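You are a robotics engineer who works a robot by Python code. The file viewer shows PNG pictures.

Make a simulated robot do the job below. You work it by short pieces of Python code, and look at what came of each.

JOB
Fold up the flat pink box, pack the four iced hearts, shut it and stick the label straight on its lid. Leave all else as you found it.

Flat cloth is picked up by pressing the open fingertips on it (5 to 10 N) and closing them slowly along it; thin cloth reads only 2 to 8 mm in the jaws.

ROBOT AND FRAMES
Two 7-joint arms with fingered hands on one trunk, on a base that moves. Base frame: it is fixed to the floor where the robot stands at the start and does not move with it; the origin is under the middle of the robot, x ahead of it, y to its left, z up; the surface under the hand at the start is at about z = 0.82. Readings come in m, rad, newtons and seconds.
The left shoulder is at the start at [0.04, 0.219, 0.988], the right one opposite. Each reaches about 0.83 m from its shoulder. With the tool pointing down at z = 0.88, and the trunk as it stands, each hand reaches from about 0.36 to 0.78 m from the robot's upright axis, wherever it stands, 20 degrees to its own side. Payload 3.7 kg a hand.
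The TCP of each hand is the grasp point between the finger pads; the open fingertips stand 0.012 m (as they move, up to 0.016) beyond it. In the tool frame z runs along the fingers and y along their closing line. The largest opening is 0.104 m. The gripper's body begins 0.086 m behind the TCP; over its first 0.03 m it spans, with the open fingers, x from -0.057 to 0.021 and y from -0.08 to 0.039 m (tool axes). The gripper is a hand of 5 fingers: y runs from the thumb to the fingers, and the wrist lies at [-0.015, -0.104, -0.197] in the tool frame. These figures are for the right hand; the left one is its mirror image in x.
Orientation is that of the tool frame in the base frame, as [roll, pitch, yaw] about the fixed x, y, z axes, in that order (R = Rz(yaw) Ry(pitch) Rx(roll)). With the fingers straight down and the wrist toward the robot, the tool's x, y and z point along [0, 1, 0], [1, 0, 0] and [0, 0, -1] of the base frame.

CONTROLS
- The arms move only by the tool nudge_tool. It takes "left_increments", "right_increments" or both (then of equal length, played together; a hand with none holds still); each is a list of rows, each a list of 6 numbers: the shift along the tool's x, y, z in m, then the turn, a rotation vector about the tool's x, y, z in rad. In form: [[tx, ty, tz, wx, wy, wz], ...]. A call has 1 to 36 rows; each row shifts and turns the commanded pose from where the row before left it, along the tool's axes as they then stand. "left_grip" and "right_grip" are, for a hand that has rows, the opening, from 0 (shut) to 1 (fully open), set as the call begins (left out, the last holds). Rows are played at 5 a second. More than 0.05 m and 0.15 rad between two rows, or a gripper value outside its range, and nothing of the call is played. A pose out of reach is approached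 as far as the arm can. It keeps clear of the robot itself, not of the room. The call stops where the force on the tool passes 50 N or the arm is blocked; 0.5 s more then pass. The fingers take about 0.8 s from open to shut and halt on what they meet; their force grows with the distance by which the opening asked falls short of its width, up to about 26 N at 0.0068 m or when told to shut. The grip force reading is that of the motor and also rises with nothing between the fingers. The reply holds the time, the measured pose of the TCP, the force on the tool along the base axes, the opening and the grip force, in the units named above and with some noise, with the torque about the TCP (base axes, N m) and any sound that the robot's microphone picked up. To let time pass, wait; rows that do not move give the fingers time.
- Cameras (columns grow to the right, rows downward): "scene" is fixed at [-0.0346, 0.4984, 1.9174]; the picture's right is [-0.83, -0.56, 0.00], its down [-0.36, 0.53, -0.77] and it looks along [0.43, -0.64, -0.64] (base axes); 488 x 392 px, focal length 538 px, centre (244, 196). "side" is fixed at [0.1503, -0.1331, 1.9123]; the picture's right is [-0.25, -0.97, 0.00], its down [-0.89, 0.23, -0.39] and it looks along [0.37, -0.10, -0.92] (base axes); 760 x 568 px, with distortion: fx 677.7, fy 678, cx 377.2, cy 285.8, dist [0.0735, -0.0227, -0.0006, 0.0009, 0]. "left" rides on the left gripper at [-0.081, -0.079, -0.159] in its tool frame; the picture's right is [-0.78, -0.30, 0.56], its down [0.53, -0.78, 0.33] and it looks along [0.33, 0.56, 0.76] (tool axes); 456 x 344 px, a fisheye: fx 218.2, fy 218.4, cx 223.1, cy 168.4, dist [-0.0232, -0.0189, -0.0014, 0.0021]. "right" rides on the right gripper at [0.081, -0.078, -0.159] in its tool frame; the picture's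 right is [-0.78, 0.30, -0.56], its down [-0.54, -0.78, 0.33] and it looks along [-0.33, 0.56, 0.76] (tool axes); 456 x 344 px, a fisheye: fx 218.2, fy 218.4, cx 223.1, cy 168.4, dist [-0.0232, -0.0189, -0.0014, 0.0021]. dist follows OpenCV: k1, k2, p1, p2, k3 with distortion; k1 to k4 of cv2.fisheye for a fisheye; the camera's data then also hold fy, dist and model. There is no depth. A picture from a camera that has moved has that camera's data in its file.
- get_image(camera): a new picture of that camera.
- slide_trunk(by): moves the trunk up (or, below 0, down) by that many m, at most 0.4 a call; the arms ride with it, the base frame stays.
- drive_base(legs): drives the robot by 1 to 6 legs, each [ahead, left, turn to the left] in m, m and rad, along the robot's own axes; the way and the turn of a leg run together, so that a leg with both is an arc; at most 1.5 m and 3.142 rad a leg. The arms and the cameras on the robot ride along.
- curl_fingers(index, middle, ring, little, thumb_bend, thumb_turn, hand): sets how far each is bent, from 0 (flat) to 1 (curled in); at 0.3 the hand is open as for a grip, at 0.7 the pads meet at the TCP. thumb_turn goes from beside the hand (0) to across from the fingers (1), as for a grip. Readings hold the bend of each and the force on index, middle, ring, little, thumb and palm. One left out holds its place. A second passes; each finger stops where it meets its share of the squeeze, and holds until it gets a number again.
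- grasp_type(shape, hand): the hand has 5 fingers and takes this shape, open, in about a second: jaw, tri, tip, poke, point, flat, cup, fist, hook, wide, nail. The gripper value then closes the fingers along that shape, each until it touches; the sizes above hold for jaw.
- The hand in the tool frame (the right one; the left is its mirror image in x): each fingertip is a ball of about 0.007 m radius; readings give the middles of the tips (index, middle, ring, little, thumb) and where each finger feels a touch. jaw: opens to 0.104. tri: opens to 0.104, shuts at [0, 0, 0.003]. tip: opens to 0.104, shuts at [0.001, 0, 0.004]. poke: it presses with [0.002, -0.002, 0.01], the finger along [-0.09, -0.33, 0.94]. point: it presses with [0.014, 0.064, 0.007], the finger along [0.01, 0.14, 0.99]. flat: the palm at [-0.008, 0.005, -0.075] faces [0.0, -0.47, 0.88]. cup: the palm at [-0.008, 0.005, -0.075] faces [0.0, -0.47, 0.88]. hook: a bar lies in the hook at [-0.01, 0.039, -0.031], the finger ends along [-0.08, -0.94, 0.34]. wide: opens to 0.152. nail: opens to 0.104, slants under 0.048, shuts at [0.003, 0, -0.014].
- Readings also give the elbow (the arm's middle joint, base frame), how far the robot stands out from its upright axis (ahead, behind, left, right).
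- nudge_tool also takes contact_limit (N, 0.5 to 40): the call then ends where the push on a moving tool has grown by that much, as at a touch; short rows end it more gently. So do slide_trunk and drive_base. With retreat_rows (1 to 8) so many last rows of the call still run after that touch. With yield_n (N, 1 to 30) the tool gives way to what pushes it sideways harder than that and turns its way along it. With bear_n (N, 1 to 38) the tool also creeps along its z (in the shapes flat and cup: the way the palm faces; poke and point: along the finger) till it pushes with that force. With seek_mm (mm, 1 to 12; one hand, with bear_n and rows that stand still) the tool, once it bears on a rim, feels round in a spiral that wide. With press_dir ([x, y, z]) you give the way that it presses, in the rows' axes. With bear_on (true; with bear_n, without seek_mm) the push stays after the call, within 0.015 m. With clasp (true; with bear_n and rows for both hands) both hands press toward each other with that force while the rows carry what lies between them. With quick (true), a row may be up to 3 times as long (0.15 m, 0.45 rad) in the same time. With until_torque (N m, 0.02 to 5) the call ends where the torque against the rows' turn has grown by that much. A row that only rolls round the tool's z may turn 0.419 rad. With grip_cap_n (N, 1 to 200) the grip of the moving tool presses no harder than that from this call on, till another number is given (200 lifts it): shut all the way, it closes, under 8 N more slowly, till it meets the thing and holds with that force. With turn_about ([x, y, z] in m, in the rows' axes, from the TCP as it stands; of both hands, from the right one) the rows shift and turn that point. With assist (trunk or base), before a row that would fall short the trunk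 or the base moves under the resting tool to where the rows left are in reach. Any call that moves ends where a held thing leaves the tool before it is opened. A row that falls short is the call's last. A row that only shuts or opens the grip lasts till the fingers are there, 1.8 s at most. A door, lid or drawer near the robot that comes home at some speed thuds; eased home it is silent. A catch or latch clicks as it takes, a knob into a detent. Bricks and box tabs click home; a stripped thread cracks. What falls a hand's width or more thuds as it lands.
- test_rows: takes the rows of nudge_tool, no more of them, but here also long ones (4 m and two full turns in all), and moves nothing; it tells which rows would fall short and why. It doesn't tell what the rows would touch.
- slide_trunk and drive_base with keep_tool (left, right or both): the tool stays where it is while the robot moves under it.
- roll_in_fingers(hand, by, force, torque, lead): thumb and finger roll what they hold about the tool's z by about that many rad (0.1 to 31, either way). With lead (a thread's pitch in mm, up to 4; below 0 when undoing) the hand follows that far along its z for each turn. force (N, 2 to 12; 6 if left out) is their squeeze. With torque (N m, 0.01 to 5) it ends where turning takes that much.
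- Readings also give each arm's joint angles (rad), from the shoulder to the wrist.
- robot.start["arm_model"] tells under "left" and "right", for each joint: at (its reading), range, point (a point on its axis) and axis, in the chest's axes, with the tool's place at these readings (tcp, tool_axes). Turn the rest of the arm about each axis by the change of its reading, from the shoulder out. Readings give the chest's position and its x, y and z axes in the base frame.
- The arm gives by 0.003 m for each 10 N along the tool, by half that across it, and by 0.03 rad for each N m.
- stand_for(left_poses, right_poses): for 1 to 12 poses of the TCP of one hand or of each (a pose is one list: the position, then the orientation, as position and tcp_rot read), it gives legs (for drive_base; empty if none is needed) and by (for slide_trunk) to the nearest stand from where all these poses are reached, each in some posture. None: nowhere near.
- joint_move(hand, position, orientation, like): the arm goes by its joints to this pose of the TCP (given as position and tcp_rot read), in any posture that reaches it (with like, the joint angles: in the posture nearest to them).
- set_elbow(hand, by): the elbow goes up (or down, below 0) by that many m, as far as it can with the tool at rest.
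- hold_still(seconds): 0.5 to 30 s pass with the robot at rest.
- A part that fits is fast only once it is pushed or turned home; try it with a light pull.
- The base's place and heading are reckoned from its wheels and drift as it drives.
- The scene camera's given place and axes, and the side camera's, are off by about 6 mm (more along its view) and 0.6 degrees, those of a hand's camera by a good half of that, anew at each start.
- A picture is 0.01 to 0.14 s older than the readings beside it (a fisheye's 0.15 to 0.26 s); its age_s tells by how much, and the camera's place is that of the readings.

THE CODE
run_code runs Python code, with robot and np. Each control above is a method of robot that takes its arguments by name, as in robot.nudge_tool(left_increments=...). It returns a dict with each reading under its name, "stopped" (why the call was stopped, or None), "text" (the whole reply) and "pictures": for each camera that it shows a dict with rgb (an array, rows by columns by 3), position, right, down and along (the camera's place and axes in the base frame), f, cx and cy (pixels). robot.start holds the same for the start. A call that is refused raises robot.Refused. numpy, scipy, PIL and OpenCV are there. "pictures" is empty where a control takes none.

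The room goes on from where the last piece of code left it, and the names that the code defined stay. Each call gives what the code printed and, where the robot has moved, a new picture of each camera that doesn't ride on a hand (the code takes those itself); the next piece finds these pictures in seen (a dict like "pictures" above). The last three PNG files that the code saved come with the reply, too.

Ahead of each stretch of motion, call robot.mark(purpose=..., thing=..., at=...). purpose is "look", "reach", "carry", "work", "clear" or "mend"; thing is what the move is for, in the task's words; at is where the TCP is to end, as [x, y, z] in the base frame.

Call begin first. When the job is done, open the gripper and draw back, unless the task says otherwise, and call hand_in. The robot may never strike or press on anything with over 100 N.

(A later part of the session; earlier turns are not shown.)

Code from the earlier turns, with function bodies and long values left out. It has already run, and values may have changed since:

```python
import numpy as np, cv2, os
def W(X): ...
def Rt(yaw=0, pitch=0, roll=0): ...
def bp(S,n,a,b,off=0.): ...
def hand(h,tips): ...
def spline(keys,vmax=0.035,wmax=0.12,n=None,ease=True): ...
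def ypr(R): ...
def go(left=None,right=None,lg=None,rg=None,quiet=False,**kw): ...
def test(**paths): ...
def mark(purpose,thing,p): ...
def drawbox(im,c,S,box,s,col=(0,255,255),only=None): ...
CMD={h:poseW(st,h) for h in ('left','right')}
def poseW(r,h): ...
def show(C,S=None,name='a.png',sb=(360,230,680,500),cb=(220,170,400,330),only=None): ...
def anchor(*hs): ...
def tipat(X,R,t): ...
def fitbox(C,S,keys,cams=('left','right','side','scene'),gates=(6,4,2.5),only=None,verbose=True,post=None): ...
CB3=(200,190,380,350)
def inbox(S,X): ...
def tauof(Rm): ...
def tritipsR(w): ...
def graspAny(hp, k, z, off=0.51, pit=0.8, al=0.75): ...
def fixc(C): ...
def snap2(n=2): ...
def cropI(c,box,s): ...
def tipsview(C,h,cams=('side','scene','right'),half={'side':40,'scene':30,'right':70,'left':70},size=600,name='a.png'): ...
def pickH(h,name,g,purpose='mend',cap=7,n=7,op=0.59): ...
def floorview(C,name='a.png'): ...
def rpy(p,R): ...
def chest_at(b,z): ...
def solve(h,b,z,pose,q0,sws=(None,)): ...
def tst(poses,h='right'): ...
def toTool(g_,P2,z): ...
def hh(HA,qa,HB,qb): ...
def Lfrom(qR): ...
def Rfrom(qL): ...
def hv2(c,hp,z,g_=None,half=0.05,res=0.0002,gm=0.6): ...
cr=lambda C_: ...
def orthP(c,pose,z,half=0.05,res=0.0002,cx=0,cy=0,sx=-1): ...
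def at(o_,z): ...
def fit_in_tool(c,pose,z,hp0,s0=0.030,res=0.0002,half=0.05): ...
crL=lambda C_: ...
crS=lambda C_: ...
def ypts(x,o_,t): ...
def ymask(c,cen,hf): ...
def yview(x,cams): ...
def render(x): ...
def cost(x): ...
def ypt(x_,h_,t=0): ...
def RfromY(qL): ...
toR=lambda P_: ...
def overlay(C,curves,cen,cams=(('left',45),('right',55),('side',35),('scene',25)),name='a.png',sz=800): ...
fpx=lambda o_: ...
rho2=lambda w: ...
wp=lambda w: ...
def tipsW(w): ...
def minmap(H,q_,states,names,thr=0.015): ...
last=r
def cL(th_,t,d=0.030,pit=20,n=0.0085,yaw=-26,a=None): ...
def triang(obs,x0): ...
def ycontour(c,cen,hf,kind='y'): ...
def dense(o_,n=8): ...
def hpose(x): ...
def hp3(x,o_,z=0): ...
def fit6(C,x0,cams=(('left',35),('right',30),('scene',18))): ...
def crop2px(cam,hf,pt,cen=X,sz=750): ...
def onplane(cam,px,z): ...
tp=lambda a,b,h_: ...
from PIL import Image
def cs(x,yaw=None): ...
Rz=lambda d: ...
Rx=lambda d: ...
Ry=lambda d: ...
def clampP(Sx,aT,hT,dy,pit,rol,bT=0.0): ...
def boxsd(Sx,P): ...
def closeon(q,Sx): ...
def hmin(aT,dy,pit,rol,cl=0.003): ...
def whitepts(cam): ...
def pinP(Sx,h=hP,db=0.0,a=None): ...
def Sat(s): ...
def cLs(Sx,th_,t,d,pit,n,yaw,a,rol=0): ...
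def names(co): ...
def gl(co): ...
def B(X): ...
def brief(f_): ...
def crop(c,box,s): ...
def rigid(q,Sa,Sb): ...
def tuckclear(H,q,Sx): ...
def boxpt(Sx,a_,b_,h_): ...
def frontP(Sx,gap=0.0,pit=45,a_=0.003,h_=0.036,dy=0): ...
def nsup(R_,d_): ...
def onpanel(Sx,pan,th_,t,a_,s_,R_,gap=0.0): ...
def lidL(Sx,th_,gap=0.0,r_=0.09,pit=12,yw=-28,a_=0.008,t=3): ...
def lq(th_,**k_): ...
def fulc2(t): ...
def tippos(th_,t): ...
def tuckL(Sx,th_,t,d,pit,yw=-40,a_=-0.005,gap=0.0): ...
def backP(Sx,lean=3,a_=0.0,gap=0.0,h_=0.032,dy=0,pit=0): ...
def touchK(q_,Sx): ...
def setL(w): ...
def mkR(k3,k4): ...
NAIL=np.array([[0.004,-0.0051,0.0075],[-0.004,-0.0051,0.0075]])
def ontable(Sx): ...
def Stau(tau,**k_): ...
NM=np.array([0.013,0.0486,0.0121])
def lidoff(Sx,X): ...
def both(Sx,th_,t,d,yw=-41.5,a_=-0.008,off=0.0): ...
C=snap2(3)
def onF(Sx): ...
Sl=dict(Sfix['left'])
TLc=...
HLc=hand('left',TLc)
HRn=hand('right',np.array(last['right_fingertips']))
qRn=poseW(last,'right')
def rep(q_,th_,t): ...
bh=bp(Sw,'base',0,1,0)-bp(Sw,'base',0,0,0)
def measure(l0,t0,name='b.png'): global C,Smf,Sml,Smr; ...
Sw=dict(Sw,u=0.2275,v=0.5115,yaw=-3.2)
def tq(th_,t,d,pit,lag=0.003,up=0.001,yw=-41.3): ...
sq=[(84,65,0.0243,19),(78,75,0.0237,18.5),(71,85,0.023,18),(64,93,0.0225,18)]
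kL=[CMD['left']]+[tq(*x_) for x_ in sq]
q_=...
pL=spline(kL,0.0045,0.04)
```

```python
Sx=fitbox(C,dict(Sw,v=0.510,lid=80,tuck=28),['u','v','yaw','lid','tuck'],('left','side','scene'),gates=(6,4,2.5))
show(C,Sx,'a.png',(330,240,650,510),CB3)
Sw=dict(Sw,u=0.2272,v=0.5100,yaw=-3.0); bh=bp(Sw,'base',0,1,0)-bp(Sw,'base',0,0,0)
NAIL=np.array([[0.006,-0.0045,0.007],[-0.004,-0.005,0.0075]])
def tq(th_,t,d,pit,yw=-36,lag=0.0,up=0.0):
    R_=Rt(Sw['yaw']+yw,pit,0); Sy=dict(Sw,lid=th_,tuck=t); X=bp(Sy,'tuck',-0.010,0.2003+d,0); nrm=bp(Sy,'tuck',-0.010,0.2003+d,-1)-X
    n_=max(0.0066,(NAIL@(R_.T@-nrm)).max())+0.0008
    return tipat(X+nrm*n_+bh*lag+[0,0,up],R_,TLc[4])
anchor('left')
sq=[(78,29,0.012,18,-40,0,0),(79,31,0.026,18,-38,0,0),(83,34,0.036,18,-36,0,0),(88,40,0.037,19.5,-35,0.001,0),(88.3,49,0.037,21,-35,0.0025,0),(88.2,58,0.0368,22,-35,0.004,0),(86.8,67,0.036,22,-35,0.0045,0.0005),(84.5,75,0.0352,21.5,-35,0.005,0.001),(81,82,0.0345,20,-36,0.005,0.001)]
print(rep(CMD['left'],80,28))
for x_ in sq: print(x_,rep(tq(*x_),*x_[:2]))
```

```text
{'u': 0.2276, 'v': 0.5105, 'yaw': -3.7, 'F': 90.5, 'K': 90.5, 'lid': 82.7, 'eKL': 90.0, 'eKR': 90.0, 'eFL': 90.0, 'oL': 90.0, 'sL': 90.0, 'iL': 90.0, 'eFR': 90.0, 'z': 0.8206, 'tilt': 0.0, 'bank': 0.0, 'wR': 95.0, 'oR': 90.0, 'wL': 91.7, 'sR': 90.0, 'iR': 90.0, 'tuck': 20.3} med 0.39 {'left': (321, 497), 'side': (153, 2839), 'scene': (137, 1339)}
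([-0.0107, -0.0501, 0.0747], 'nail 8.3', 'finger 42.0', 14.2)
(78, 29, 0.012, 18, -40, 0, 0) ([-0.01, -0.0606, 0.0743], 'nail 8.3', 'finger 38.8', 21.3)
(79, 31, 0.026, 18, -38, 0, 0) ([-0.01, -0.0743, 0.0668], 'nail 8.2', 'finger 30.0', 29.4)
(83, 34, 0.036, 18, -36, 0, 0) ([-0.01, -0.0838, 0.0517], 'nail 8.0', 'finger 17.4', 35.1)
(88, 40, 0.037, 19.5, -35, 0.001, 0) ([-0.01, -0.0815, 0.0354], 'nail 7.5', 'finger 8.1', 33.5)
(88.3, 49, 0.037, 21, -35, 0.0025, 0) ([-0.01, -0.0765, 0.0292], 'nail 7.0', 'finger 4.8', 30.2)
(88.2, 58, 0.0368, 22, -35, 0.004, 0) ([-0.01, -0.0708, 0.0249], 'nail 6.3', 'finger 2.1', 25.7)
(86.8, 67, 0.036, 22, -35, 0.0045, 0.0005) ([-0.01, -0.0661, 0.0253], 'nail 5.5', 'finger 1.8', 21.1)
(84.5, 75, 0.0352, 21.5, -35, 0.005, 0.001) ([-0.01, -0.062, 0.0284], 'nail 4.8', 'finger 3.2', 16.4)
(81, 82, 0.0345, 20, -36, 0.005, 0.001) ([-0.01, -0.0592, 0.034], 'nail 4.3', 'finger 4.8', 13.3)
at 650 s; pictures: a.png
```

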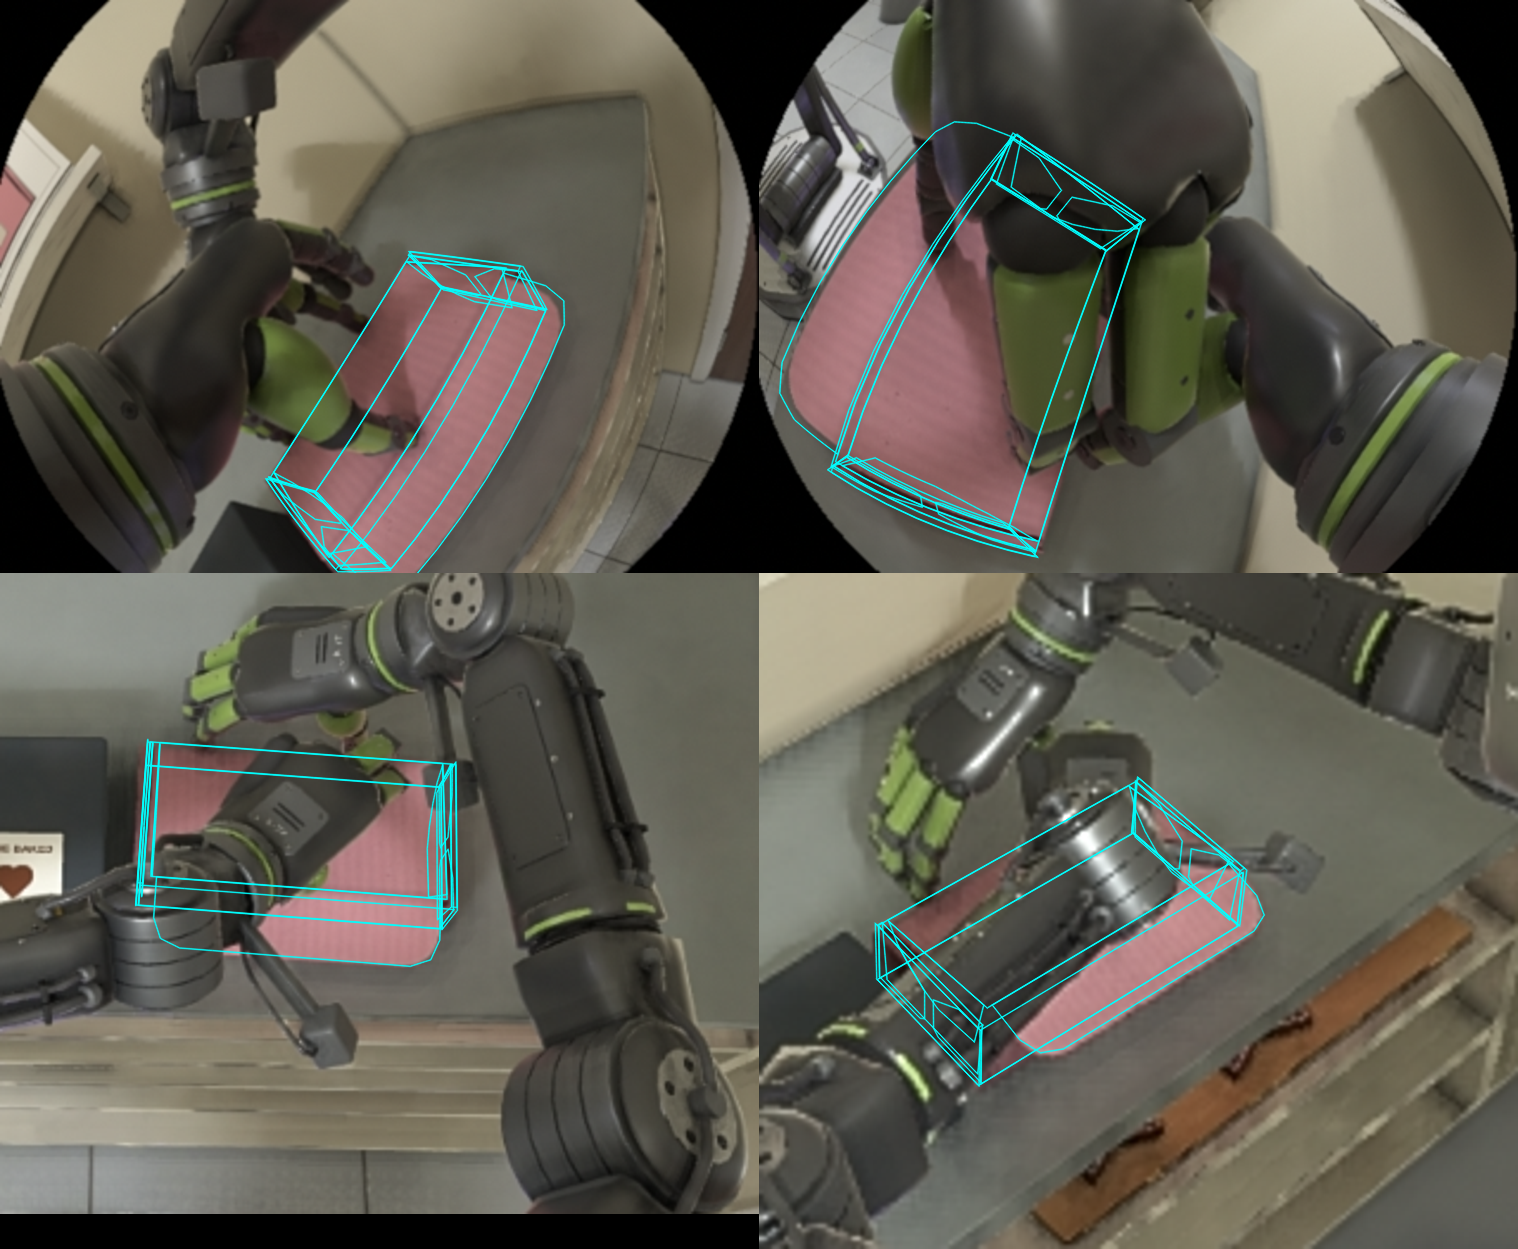

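```python
import inspect
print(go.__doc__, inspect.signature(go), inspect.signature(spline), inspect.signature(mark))
measure(81,24)
show(C,Sml,'a.png',(330,240,650,510),CB3)
print(Sw)
for k in ['left_contact_force','right_contact_force','left_finger_forces','right_finger_forces']:
    print(k,last.get(k))
print([k for k in last.keys()])
plan=[(78,29,.012,18,-40),(79,31,.026,18,-38),(83,34,.036,18,-36),(88,40,.037,19.5,-35,.001),(88.3,49,.037,21,-35,.0025),(88.2,58,.0368,22,-35,.004),(86.8,67,.036,22,-35,.0045,.0005),(84.5,75,.0352,21.5,-35,.005,.001),(81,82,.0345,20,-36,.005,.001)]
for p_ in plan:
    q_=tq(*p_); print(p_[:3],rep(q_,p_[0],p_[1]),np.round(fulc2(p_[1]),4) if p_[1]>25 else '')
```

```text
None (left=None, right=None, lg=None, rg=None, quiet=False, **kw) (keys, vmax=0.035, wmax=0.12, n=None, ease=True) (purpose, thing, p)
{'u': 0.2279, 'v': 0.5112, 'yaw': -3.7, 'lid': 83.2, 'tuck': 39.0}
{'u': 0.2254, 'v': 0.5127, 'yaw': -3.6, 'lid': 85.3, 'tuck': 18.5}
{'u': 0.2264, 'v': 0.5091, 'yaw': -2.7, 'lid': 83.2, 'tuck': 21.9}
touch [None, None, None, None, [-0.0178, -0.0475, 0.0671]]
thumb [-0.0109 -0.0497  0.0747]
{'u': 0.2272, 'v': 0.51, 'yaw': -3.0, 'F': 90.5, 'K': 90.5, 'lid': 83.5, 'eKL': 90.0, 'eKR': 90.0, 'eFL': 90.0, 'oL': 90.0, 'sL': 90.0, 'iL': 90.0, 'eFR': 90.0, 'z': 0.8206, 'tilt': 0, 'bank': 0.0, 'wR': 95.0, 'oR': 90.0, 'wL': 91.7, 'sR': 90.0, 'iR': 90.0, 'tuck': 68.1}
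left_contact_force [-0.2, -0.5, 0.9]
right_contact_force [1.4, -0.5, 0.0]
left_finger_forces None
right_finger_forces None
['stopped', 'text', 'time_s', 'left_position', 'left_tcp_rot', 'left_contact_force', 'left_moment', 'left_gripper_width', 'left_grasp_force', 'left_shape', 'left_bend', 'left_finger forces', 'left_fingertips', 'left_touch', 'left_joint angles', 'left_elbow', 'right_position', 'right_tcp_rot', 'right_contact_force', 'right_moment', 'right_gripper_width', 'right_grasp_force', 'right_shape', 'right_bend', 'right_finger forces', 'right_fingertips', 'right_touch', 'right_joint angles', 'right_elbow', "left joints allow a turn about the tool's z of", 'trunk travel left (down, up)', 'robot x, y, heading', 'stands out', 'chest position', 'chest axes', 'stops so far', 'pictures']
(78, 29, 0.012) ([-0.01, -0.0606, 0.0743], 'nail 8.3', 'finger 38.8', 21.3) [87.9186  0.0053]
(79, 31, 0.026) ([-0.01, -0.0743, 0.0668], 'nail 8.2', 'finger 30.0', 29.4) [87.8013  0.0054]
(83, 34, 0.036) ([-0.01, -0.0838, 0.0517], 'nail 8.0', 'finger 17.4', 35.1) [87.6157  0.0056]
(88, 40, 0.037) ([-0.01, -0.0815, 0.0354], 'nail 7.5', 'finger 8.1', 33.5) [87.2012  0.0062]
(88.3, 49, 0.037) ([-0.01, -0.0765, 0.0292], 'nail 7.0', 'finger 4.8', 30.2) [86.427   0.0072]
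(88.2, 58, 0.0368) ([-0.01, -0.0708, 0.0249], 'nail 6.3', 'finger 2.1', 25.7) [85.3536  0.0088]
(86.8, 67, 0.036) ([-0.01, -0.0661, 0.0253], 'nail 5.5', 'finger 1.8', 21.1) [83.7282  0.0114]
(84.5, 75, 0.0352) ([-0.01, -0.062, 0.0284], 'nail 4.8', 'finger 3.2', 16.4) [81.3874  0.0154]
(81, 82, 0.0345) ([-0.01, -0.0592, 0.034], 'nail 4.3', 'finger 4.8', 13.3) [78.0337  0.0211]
at 650 s; pictures: b.png, a.png
```

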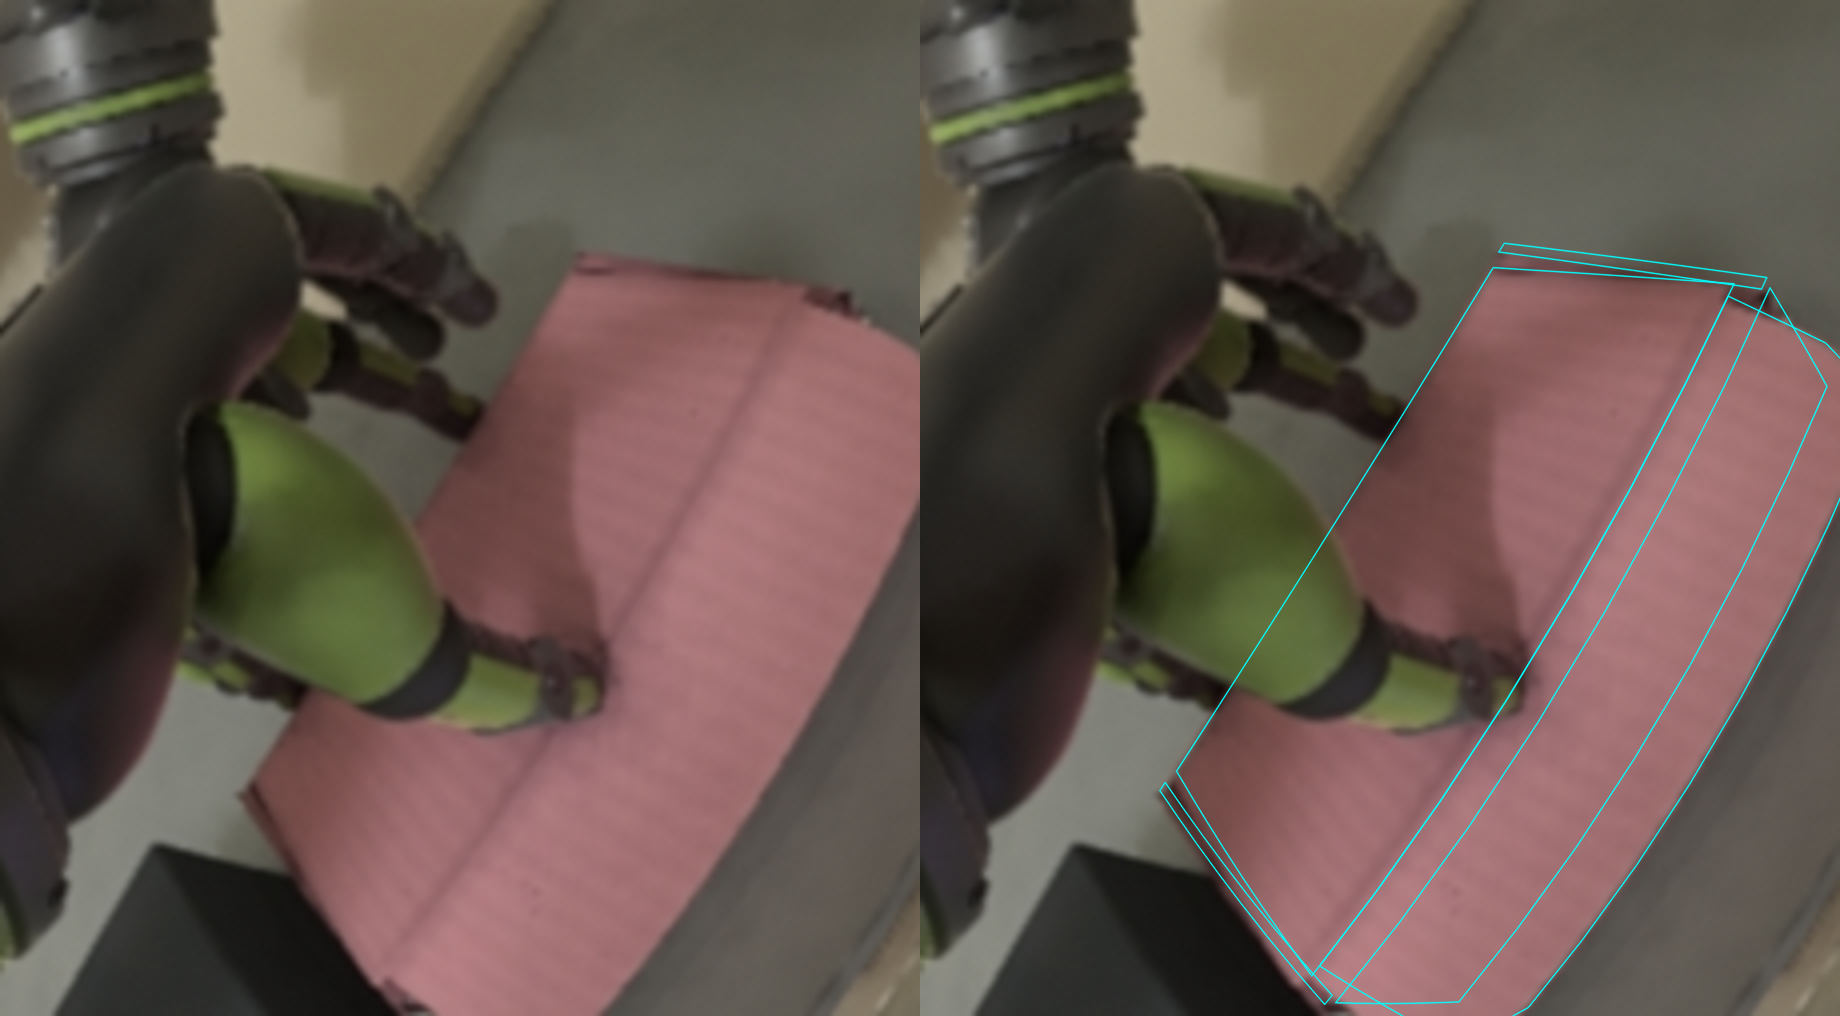

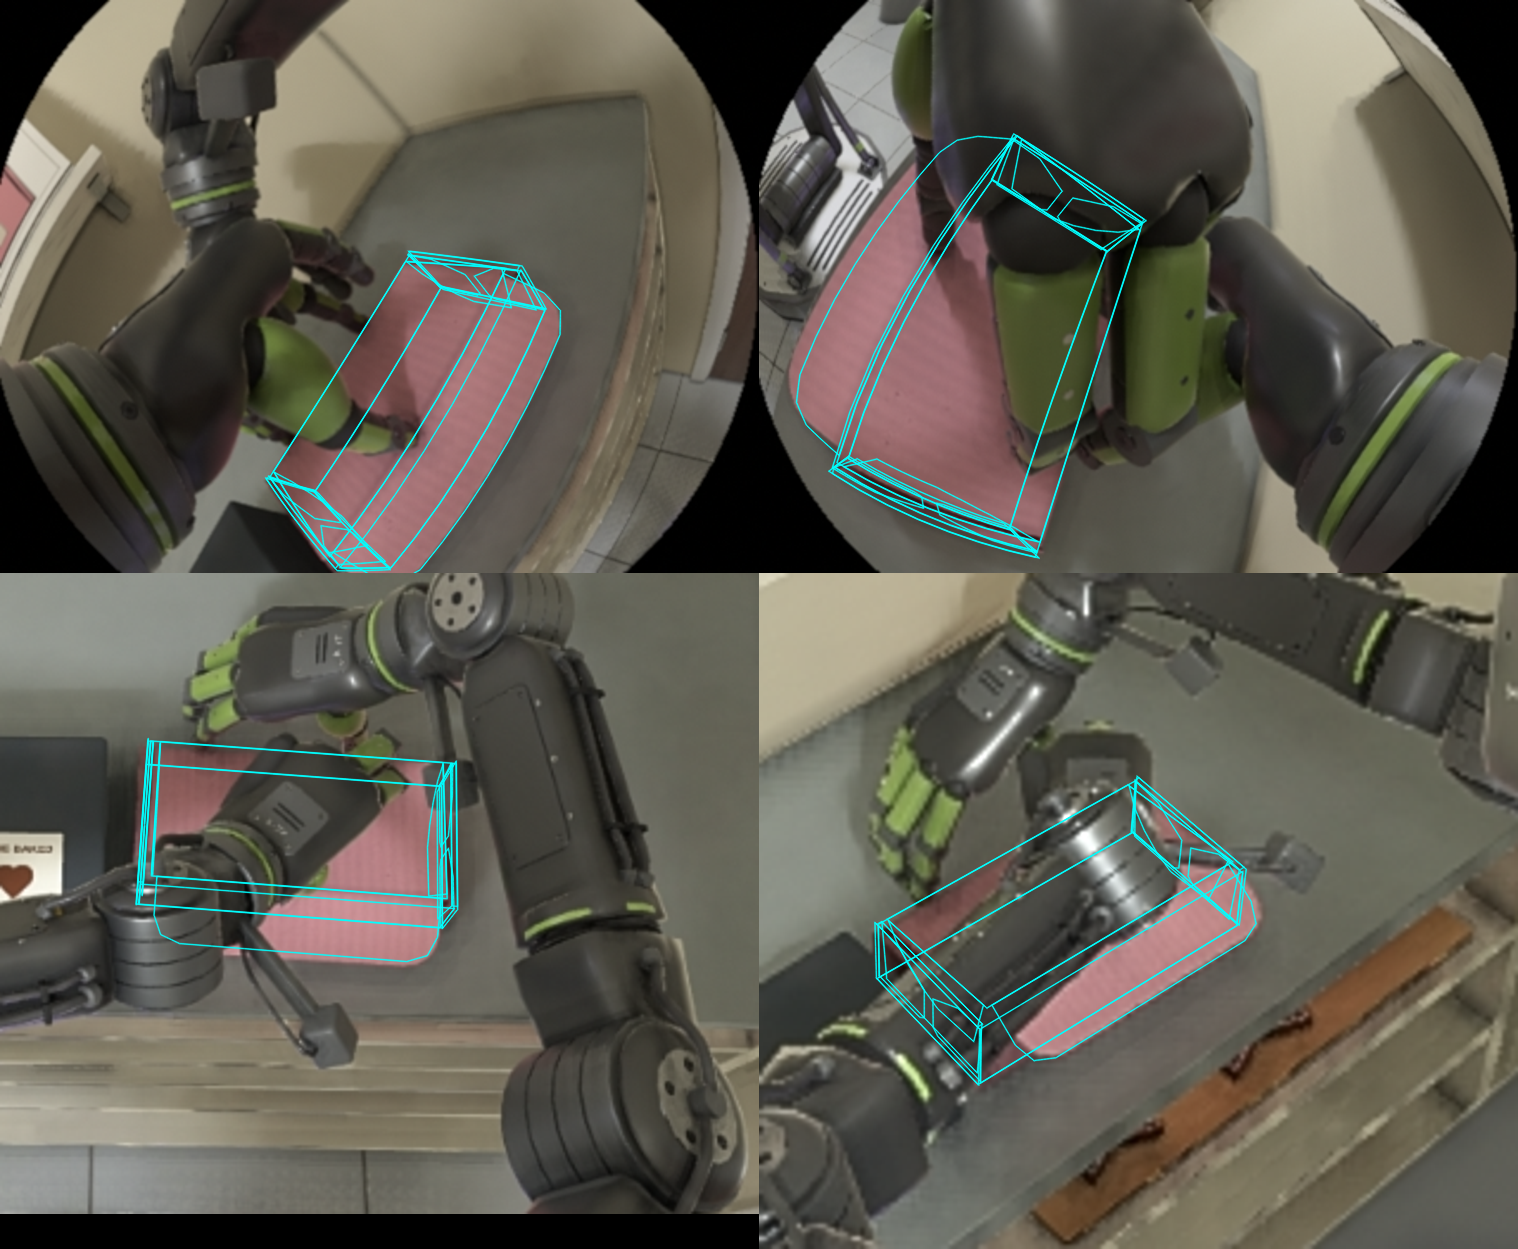

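```python
sq=[tq(*p_) for p_ in plan]
print(CMD['left'][0],poseW(last,'left')[0])
P1=spline([CMD['left']]+sq[:6],vmax=0.005,wmax=0.03)
print(len(P1))
for q_ in P1: print(inbox(Sw,q_[0]+q_[1]@TLc[4]).round(4), np.round(ypr(q_[1]),1), hh(HRn,qRn,HLc,q_)[0])
print(test(left=P1))
print(last['text'])
```

```text
[0.2448 0.493  0.9133] [0.2448 0.493  0.9133]
16
[-0.0105 -0.0527  0.0746] [-43.8  17.9  -0.2] 15.9
[-0.0101 -0.0577  0.0744] [-43.3  18.   -0. ] 19.3
[-0.0099 -0.0624  0.074 ] [-42.8  18.    0. ] 22.6
[-0.0099 -0.0672  0.0721] [-42.1  18.    0. ] 25.4
[-0.01   -0.0715  0.0691] [-41.5  18.    0. ] 27.8
[-0.01   -0.0751  0.066 ] [-40.8  18.    0. ] 29.9
[-0.01   -0.0786  0.0623] [-40.2  18.    0. ] 32.0
[-0.01   -0.0816  0.0581] [-39.7  18.    0. ] 33.9
[-0.01   -0.0835  0.0536] [-39.2  18.    0. ] 35.1
[-0.01   -0.0838  0.049 ] [-38.8  18.1  -0. ] 34.9
[-0.01   -0.0834  0.0439] [-38.4  18.4  -0. ] 34.4
[-0.01   -0.0824  0.0386] [-38.1  19.   -0. ] 33.9
[-0.01   -0.0808  0.0339] [-38.   19.8  -0. ] 33.1
[-0.01   -0.077   0.0297] [-38.   20.9  -0. ] 30.5
[-0.01   -0.073   0.0263] [-38.   21.7   0. ] 27.5
[-0.01   -0.0708  0.0249] [-38.  22.  -0.] 25.7
test: every row is in reach
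left fingertips at the last pose, as now bent (base frame): [[0.421, -0.393, 0.88], [0.435, -0.383, 0.88], [0.404, -0.315, 0.914], [0.412, -0.305, 0.92], [0.374, -0.317, 0.845]]
None
time_s: 649.9
left_position: [0.4175, -0.3602, 0.9133]
left_tcp_rot: [2.83, -0.006, 0.552]
left_contact_force: [-0.2, -0.5, 0.9]
left_moment: [0.06, 0.02, 0.0]
left_gripper_width: 0.0829
left_grasp_force: 0.0
left_shape: tri
left_bend: [0.39, 0.39, 0.95, 0.96, 0.38, 0.99]
left_finger forces: [0.0, 0.0, 0.1, 0.0, 0.8, 0.1]
left_fingertips: [[-0.0091, 0.0476, 0.0043], [0.0079, 0.0473, 0.0034], [0.0251, -0.0071, -0.055], [0.0374, -0.0088, -0.0618], [0.0, -0.0481, 0.0034]]
left_touch: [-, -, -, -, [0.0066, -0.0531, 0.0098]]
left_joint angles: [1.159, -0.129, -1.555, 1.21, 0.435, -0.766, 0.934]
left_elbow: [0.3357, 0.0767, 1.1025]
right_position: [0.4991, -0.3524, 0.8751]
right_tcp_rot: [-3.141, -0.005, 2.769]
right_contact_force: [1.4, -0.5, 0.0]
right_moment: [-0.04, -0.01, 0.05]
right_gripper_width: 0.0902
right_grasp_force: 0.5
right_shape: wide
right_bend: [0.36, 0.36, 0.35, 0.37, 0.35, 0.98]
right_finger forces: [0.4, 0.0, 0.1, 0.0, 0.3, 0.1]
right_fingertips: [[0.0056, 0.0518, 0.0045], [-0.0103, 0.051, 0.0039], [-0.0279, 0.0531, 0.0004], [-0.0432, 0.0518, -0.0162], [-0.0012, -0.0516, 0.0037]]
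right_touch: [[0.0119, 0.0523, 0.0044], -, -, -, [0.0064, -0.0518, 0.0045]]
right_joint angles: [1.093, 0.45, -0.909, 0.723, 1.604, -1.375, -1.4]
right_elbow: [0.1863, -0.399, 1.107]
left joints allow a turn about the tool's z of: [0.349, -0.698]
trunk travel left (down, up): [-0.465, 0.006]
robot x, y, heading: [-0.0199, 0.0067, -0.263]
stands out: [0.661, 0.293, 0.277, 0.419]
chest position: [-0.017, 0.0044, 1.227]
chest axes: [[0.9662, -0.2578, -0.0036], [0.2578, 0.9662, 0.0018], [0.003, -0.0027, 1.0]]
stops so far: 1
at 650 s; pictures: scene, side
```

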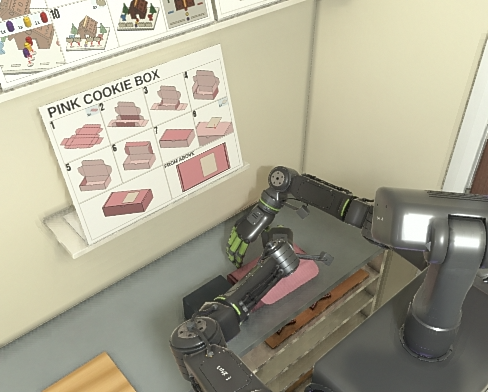

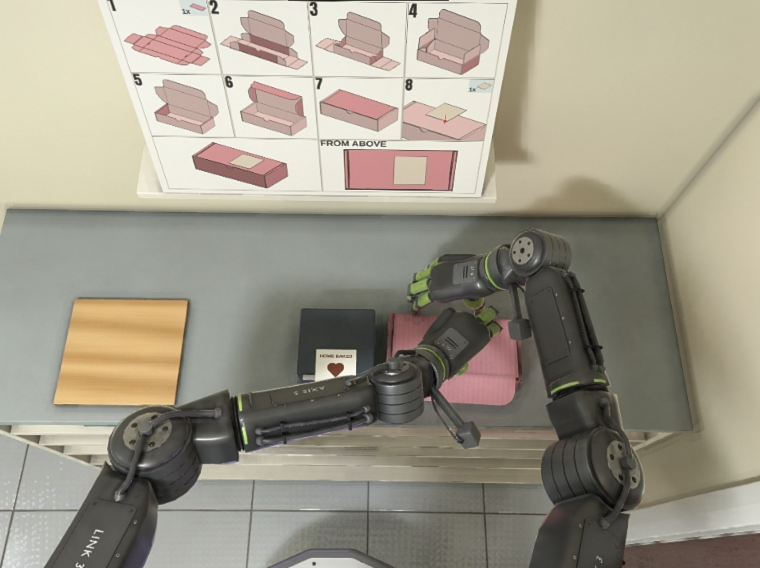

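```python
mark('work','tuck flap of the pink box',P1[-1][0])
r=go(left=P1,contact_limit=9)
measure(87,58)
print(last['left_finger forces'],last['right_finger forces'])
show(C,Sml,'a.png',(330,240,650,510),CB3)
```

```text
t=653.6 stopped=None
  left p [0.2408 0.4727 0.8683] ypr [-38.4  21.7   0.5] dcmd [ 0.8 -1.6  1.6] F [-0.9 -3.7  6.6] w 0.0816 ff [0.1, 0.0, 0.1, 0.0, 6.4, 0.1] elb [-0.165  0.28   1.059] m0.28 sw67
  right p [0.2172 0.5711 0.8761] ypr [83.  -0.  -0.2] dcmd [ 0.2 -2.1  0.8] F [-0.3  0.5  0.6] w 0.0903 ff [0.5, 0.1, 0.0, 0.0, 0.5, 0.1] elb [0.339 0.283 1.104] m0.63 sw59
  > left_touch: [-, -, -, -, [0.0017, -0.0492, 0.0078]] | right_touch: [[0.011, 0.0522, 0.0039], -, -, -, [0.0065, -0.0523, 0.0042]] | left joints allow a turn about the tool's z of: [0.873, -0.524] | stops so far: 1
{'u': 0.2272, 'v': 0.5086, 'yaw': -2.1, 'lid': 85.5, 'tuck': 47.5}
{'u': 0.2259, 'v': 0.5125, 'yaw': -3.9, 'lid': 90.6, 'tuck': 50.5}
{'u': 0.2272, 'v': 0.5088, 'yaw': -2.8, 'lid': 87.4, 'tuck': 54.1}
touch [None, None, None, None, [-0.0105, -0.0706, 0.0222]]
thumb [-0.0098 -0.0742  0.0263]
[0.1, 0.0, 0.1, 0.0, 6.4, 0.1] [0.5, 0.1, 0.0, 0.0, 0.5, 0.1]
at 654 s; pictures: scene, side, b.png, a.png
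```

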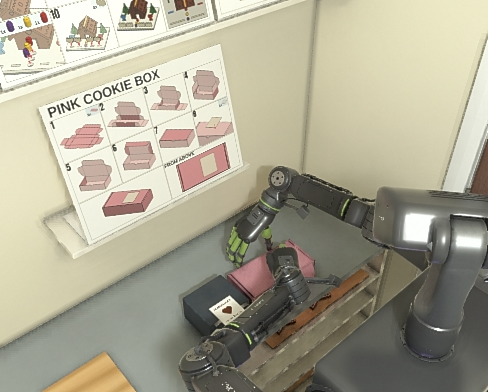

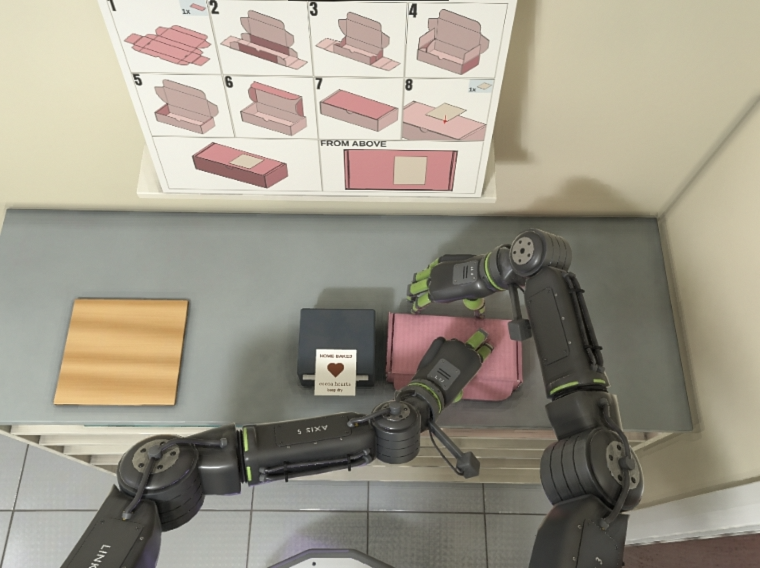

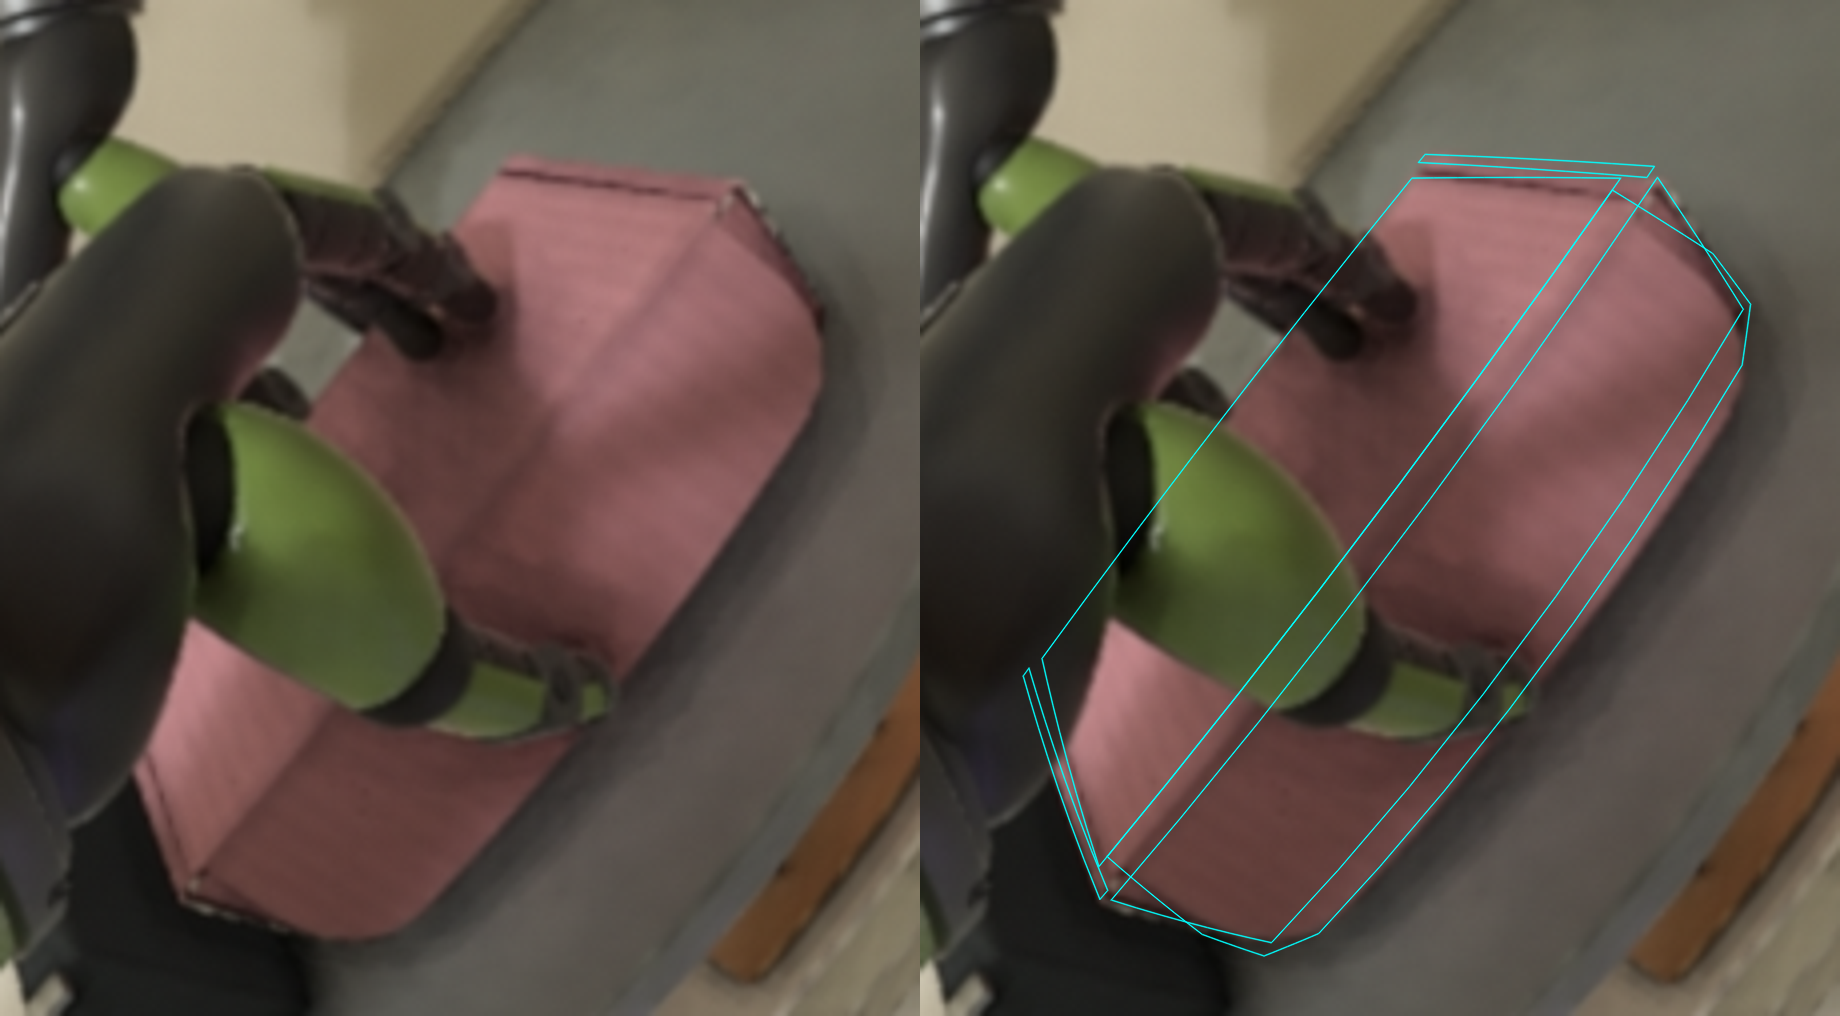

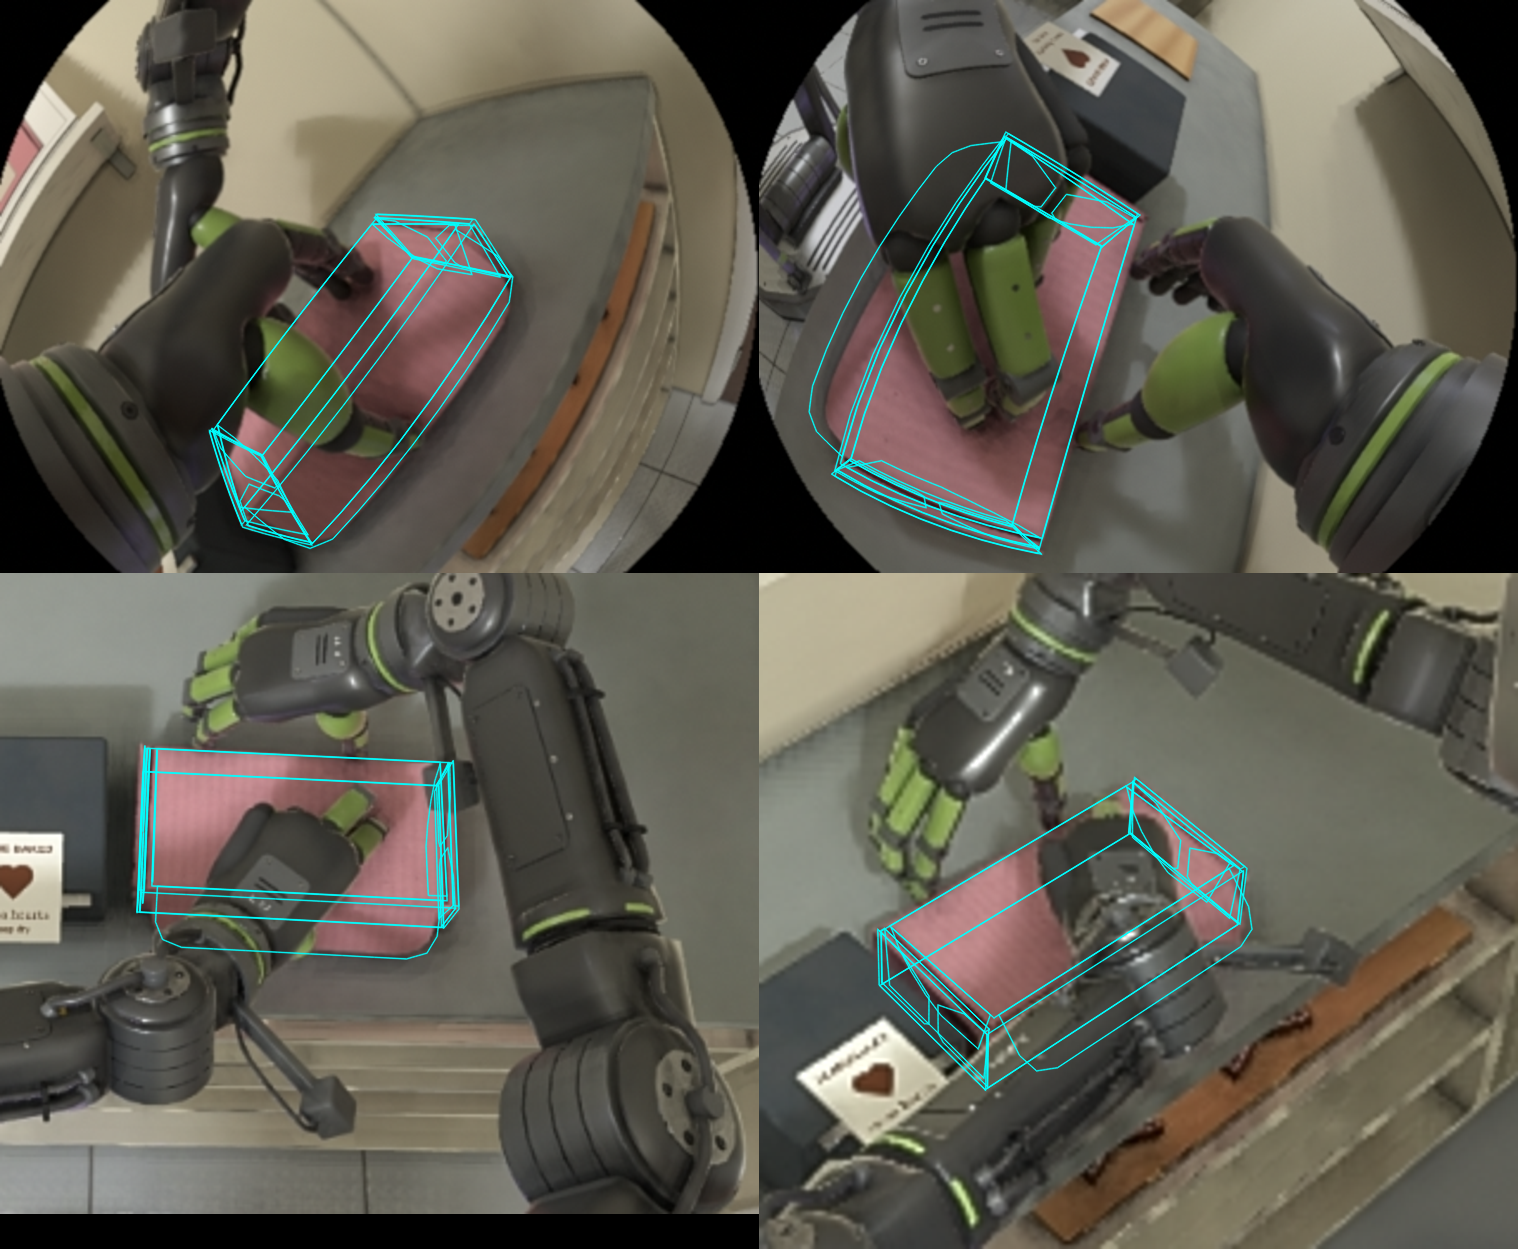

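```python
def st():
    pl_,Rl_=poseW(last,'left')
    print('thumb',inbox(Sw,pl_+Rl_@np.array(last['left_fingertips'][4])).round(4),'touch',[None if x_ is None else inbox(Sw,pl_+Rl_@np.array(x_)).round(4).tolist() for x_ in (last.get('left_touch') or [])],'F',W(last['left_contact_force']).round(1))
P2=spline([CMD['left']]+sq[6:8],vmax=0.003,wmax=0.03,ease=False)
print(len(P2))
mark('work','tuck flap of the pink box',P2[-1][0])
r=go(left=P2,contact_limit=7)
measure(84,72); st()
print(last['left_finger forces'],last['right_finger forces'])
show(C,Smf,'a.png',(330,240,650,510),CB3)
```

```text
4
t=654.9 stopped=None
  left p [0.244  0.4808 0.8692] ypr [-38.1  21.2   0.3] dcmd [ 3.5 -2.3 -0.7] F [-0.1 -5.9 -0.3] w 0.0809 ff [0.0, 0.0, 0.1, 0.0, 4.6, 0.1] elb [-0.159  0.281  1.062] m0.26 sw67
  right p [0.2181 0.5722 0.8769] ypr [83.1 -0.  -0.1] dcmd [ 1.  -0.9  1.6] F [-0.4  4.6  0.9] w 0.0893 ff [2.5, 0.0, 0.0, 0.1, 2.4, 0.0] elb [0.338 0.284 1.106] m0.63 sw59
  > left_touch: [-, -, -, -, [0.0016, -0.0472, 0.0068]] | right_touch: [[0.0101, 0.051, 0.0047], -, -, -, [0.0027, -0.052, 0.0041]] | left joints allow a turn about the tool's z of: [0.873, -0.524] | stops so far: 1
{'u': 0.2276, 'v': 0.5138, 'yaw': -1.3, 'lid': 84.4, 'tuck': 45.5}
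{'u': 0.2265, 'v': 0.5184, 'yaw': -3.1, 'lid': 89.3, 'tuck': 54.6}
{'u': 0.2279, 'v': 0.5138, 'yaw': -2.3, 'lid': 87.6, 'tuck': 58.3}
touch [None, None, None, None, [-0.0068, -0.0614, 0.0252]]
thumb [-0.007  -0.0661  0.0277]
thumb [-0.007  -0.0661  0.0277] touch [None, None, None, None, [-0.0068, -0.0614, 0.0252]] F [-0.1 -5.9 -0.3]
[0.0, 0.0, 0.1, 0.0, 4.6, 0.1] [2.5, 0.0, 0.0, 0.1, 2.4, 0.0]
at 655 s; pictures: scene, side, b.png, a.png
```

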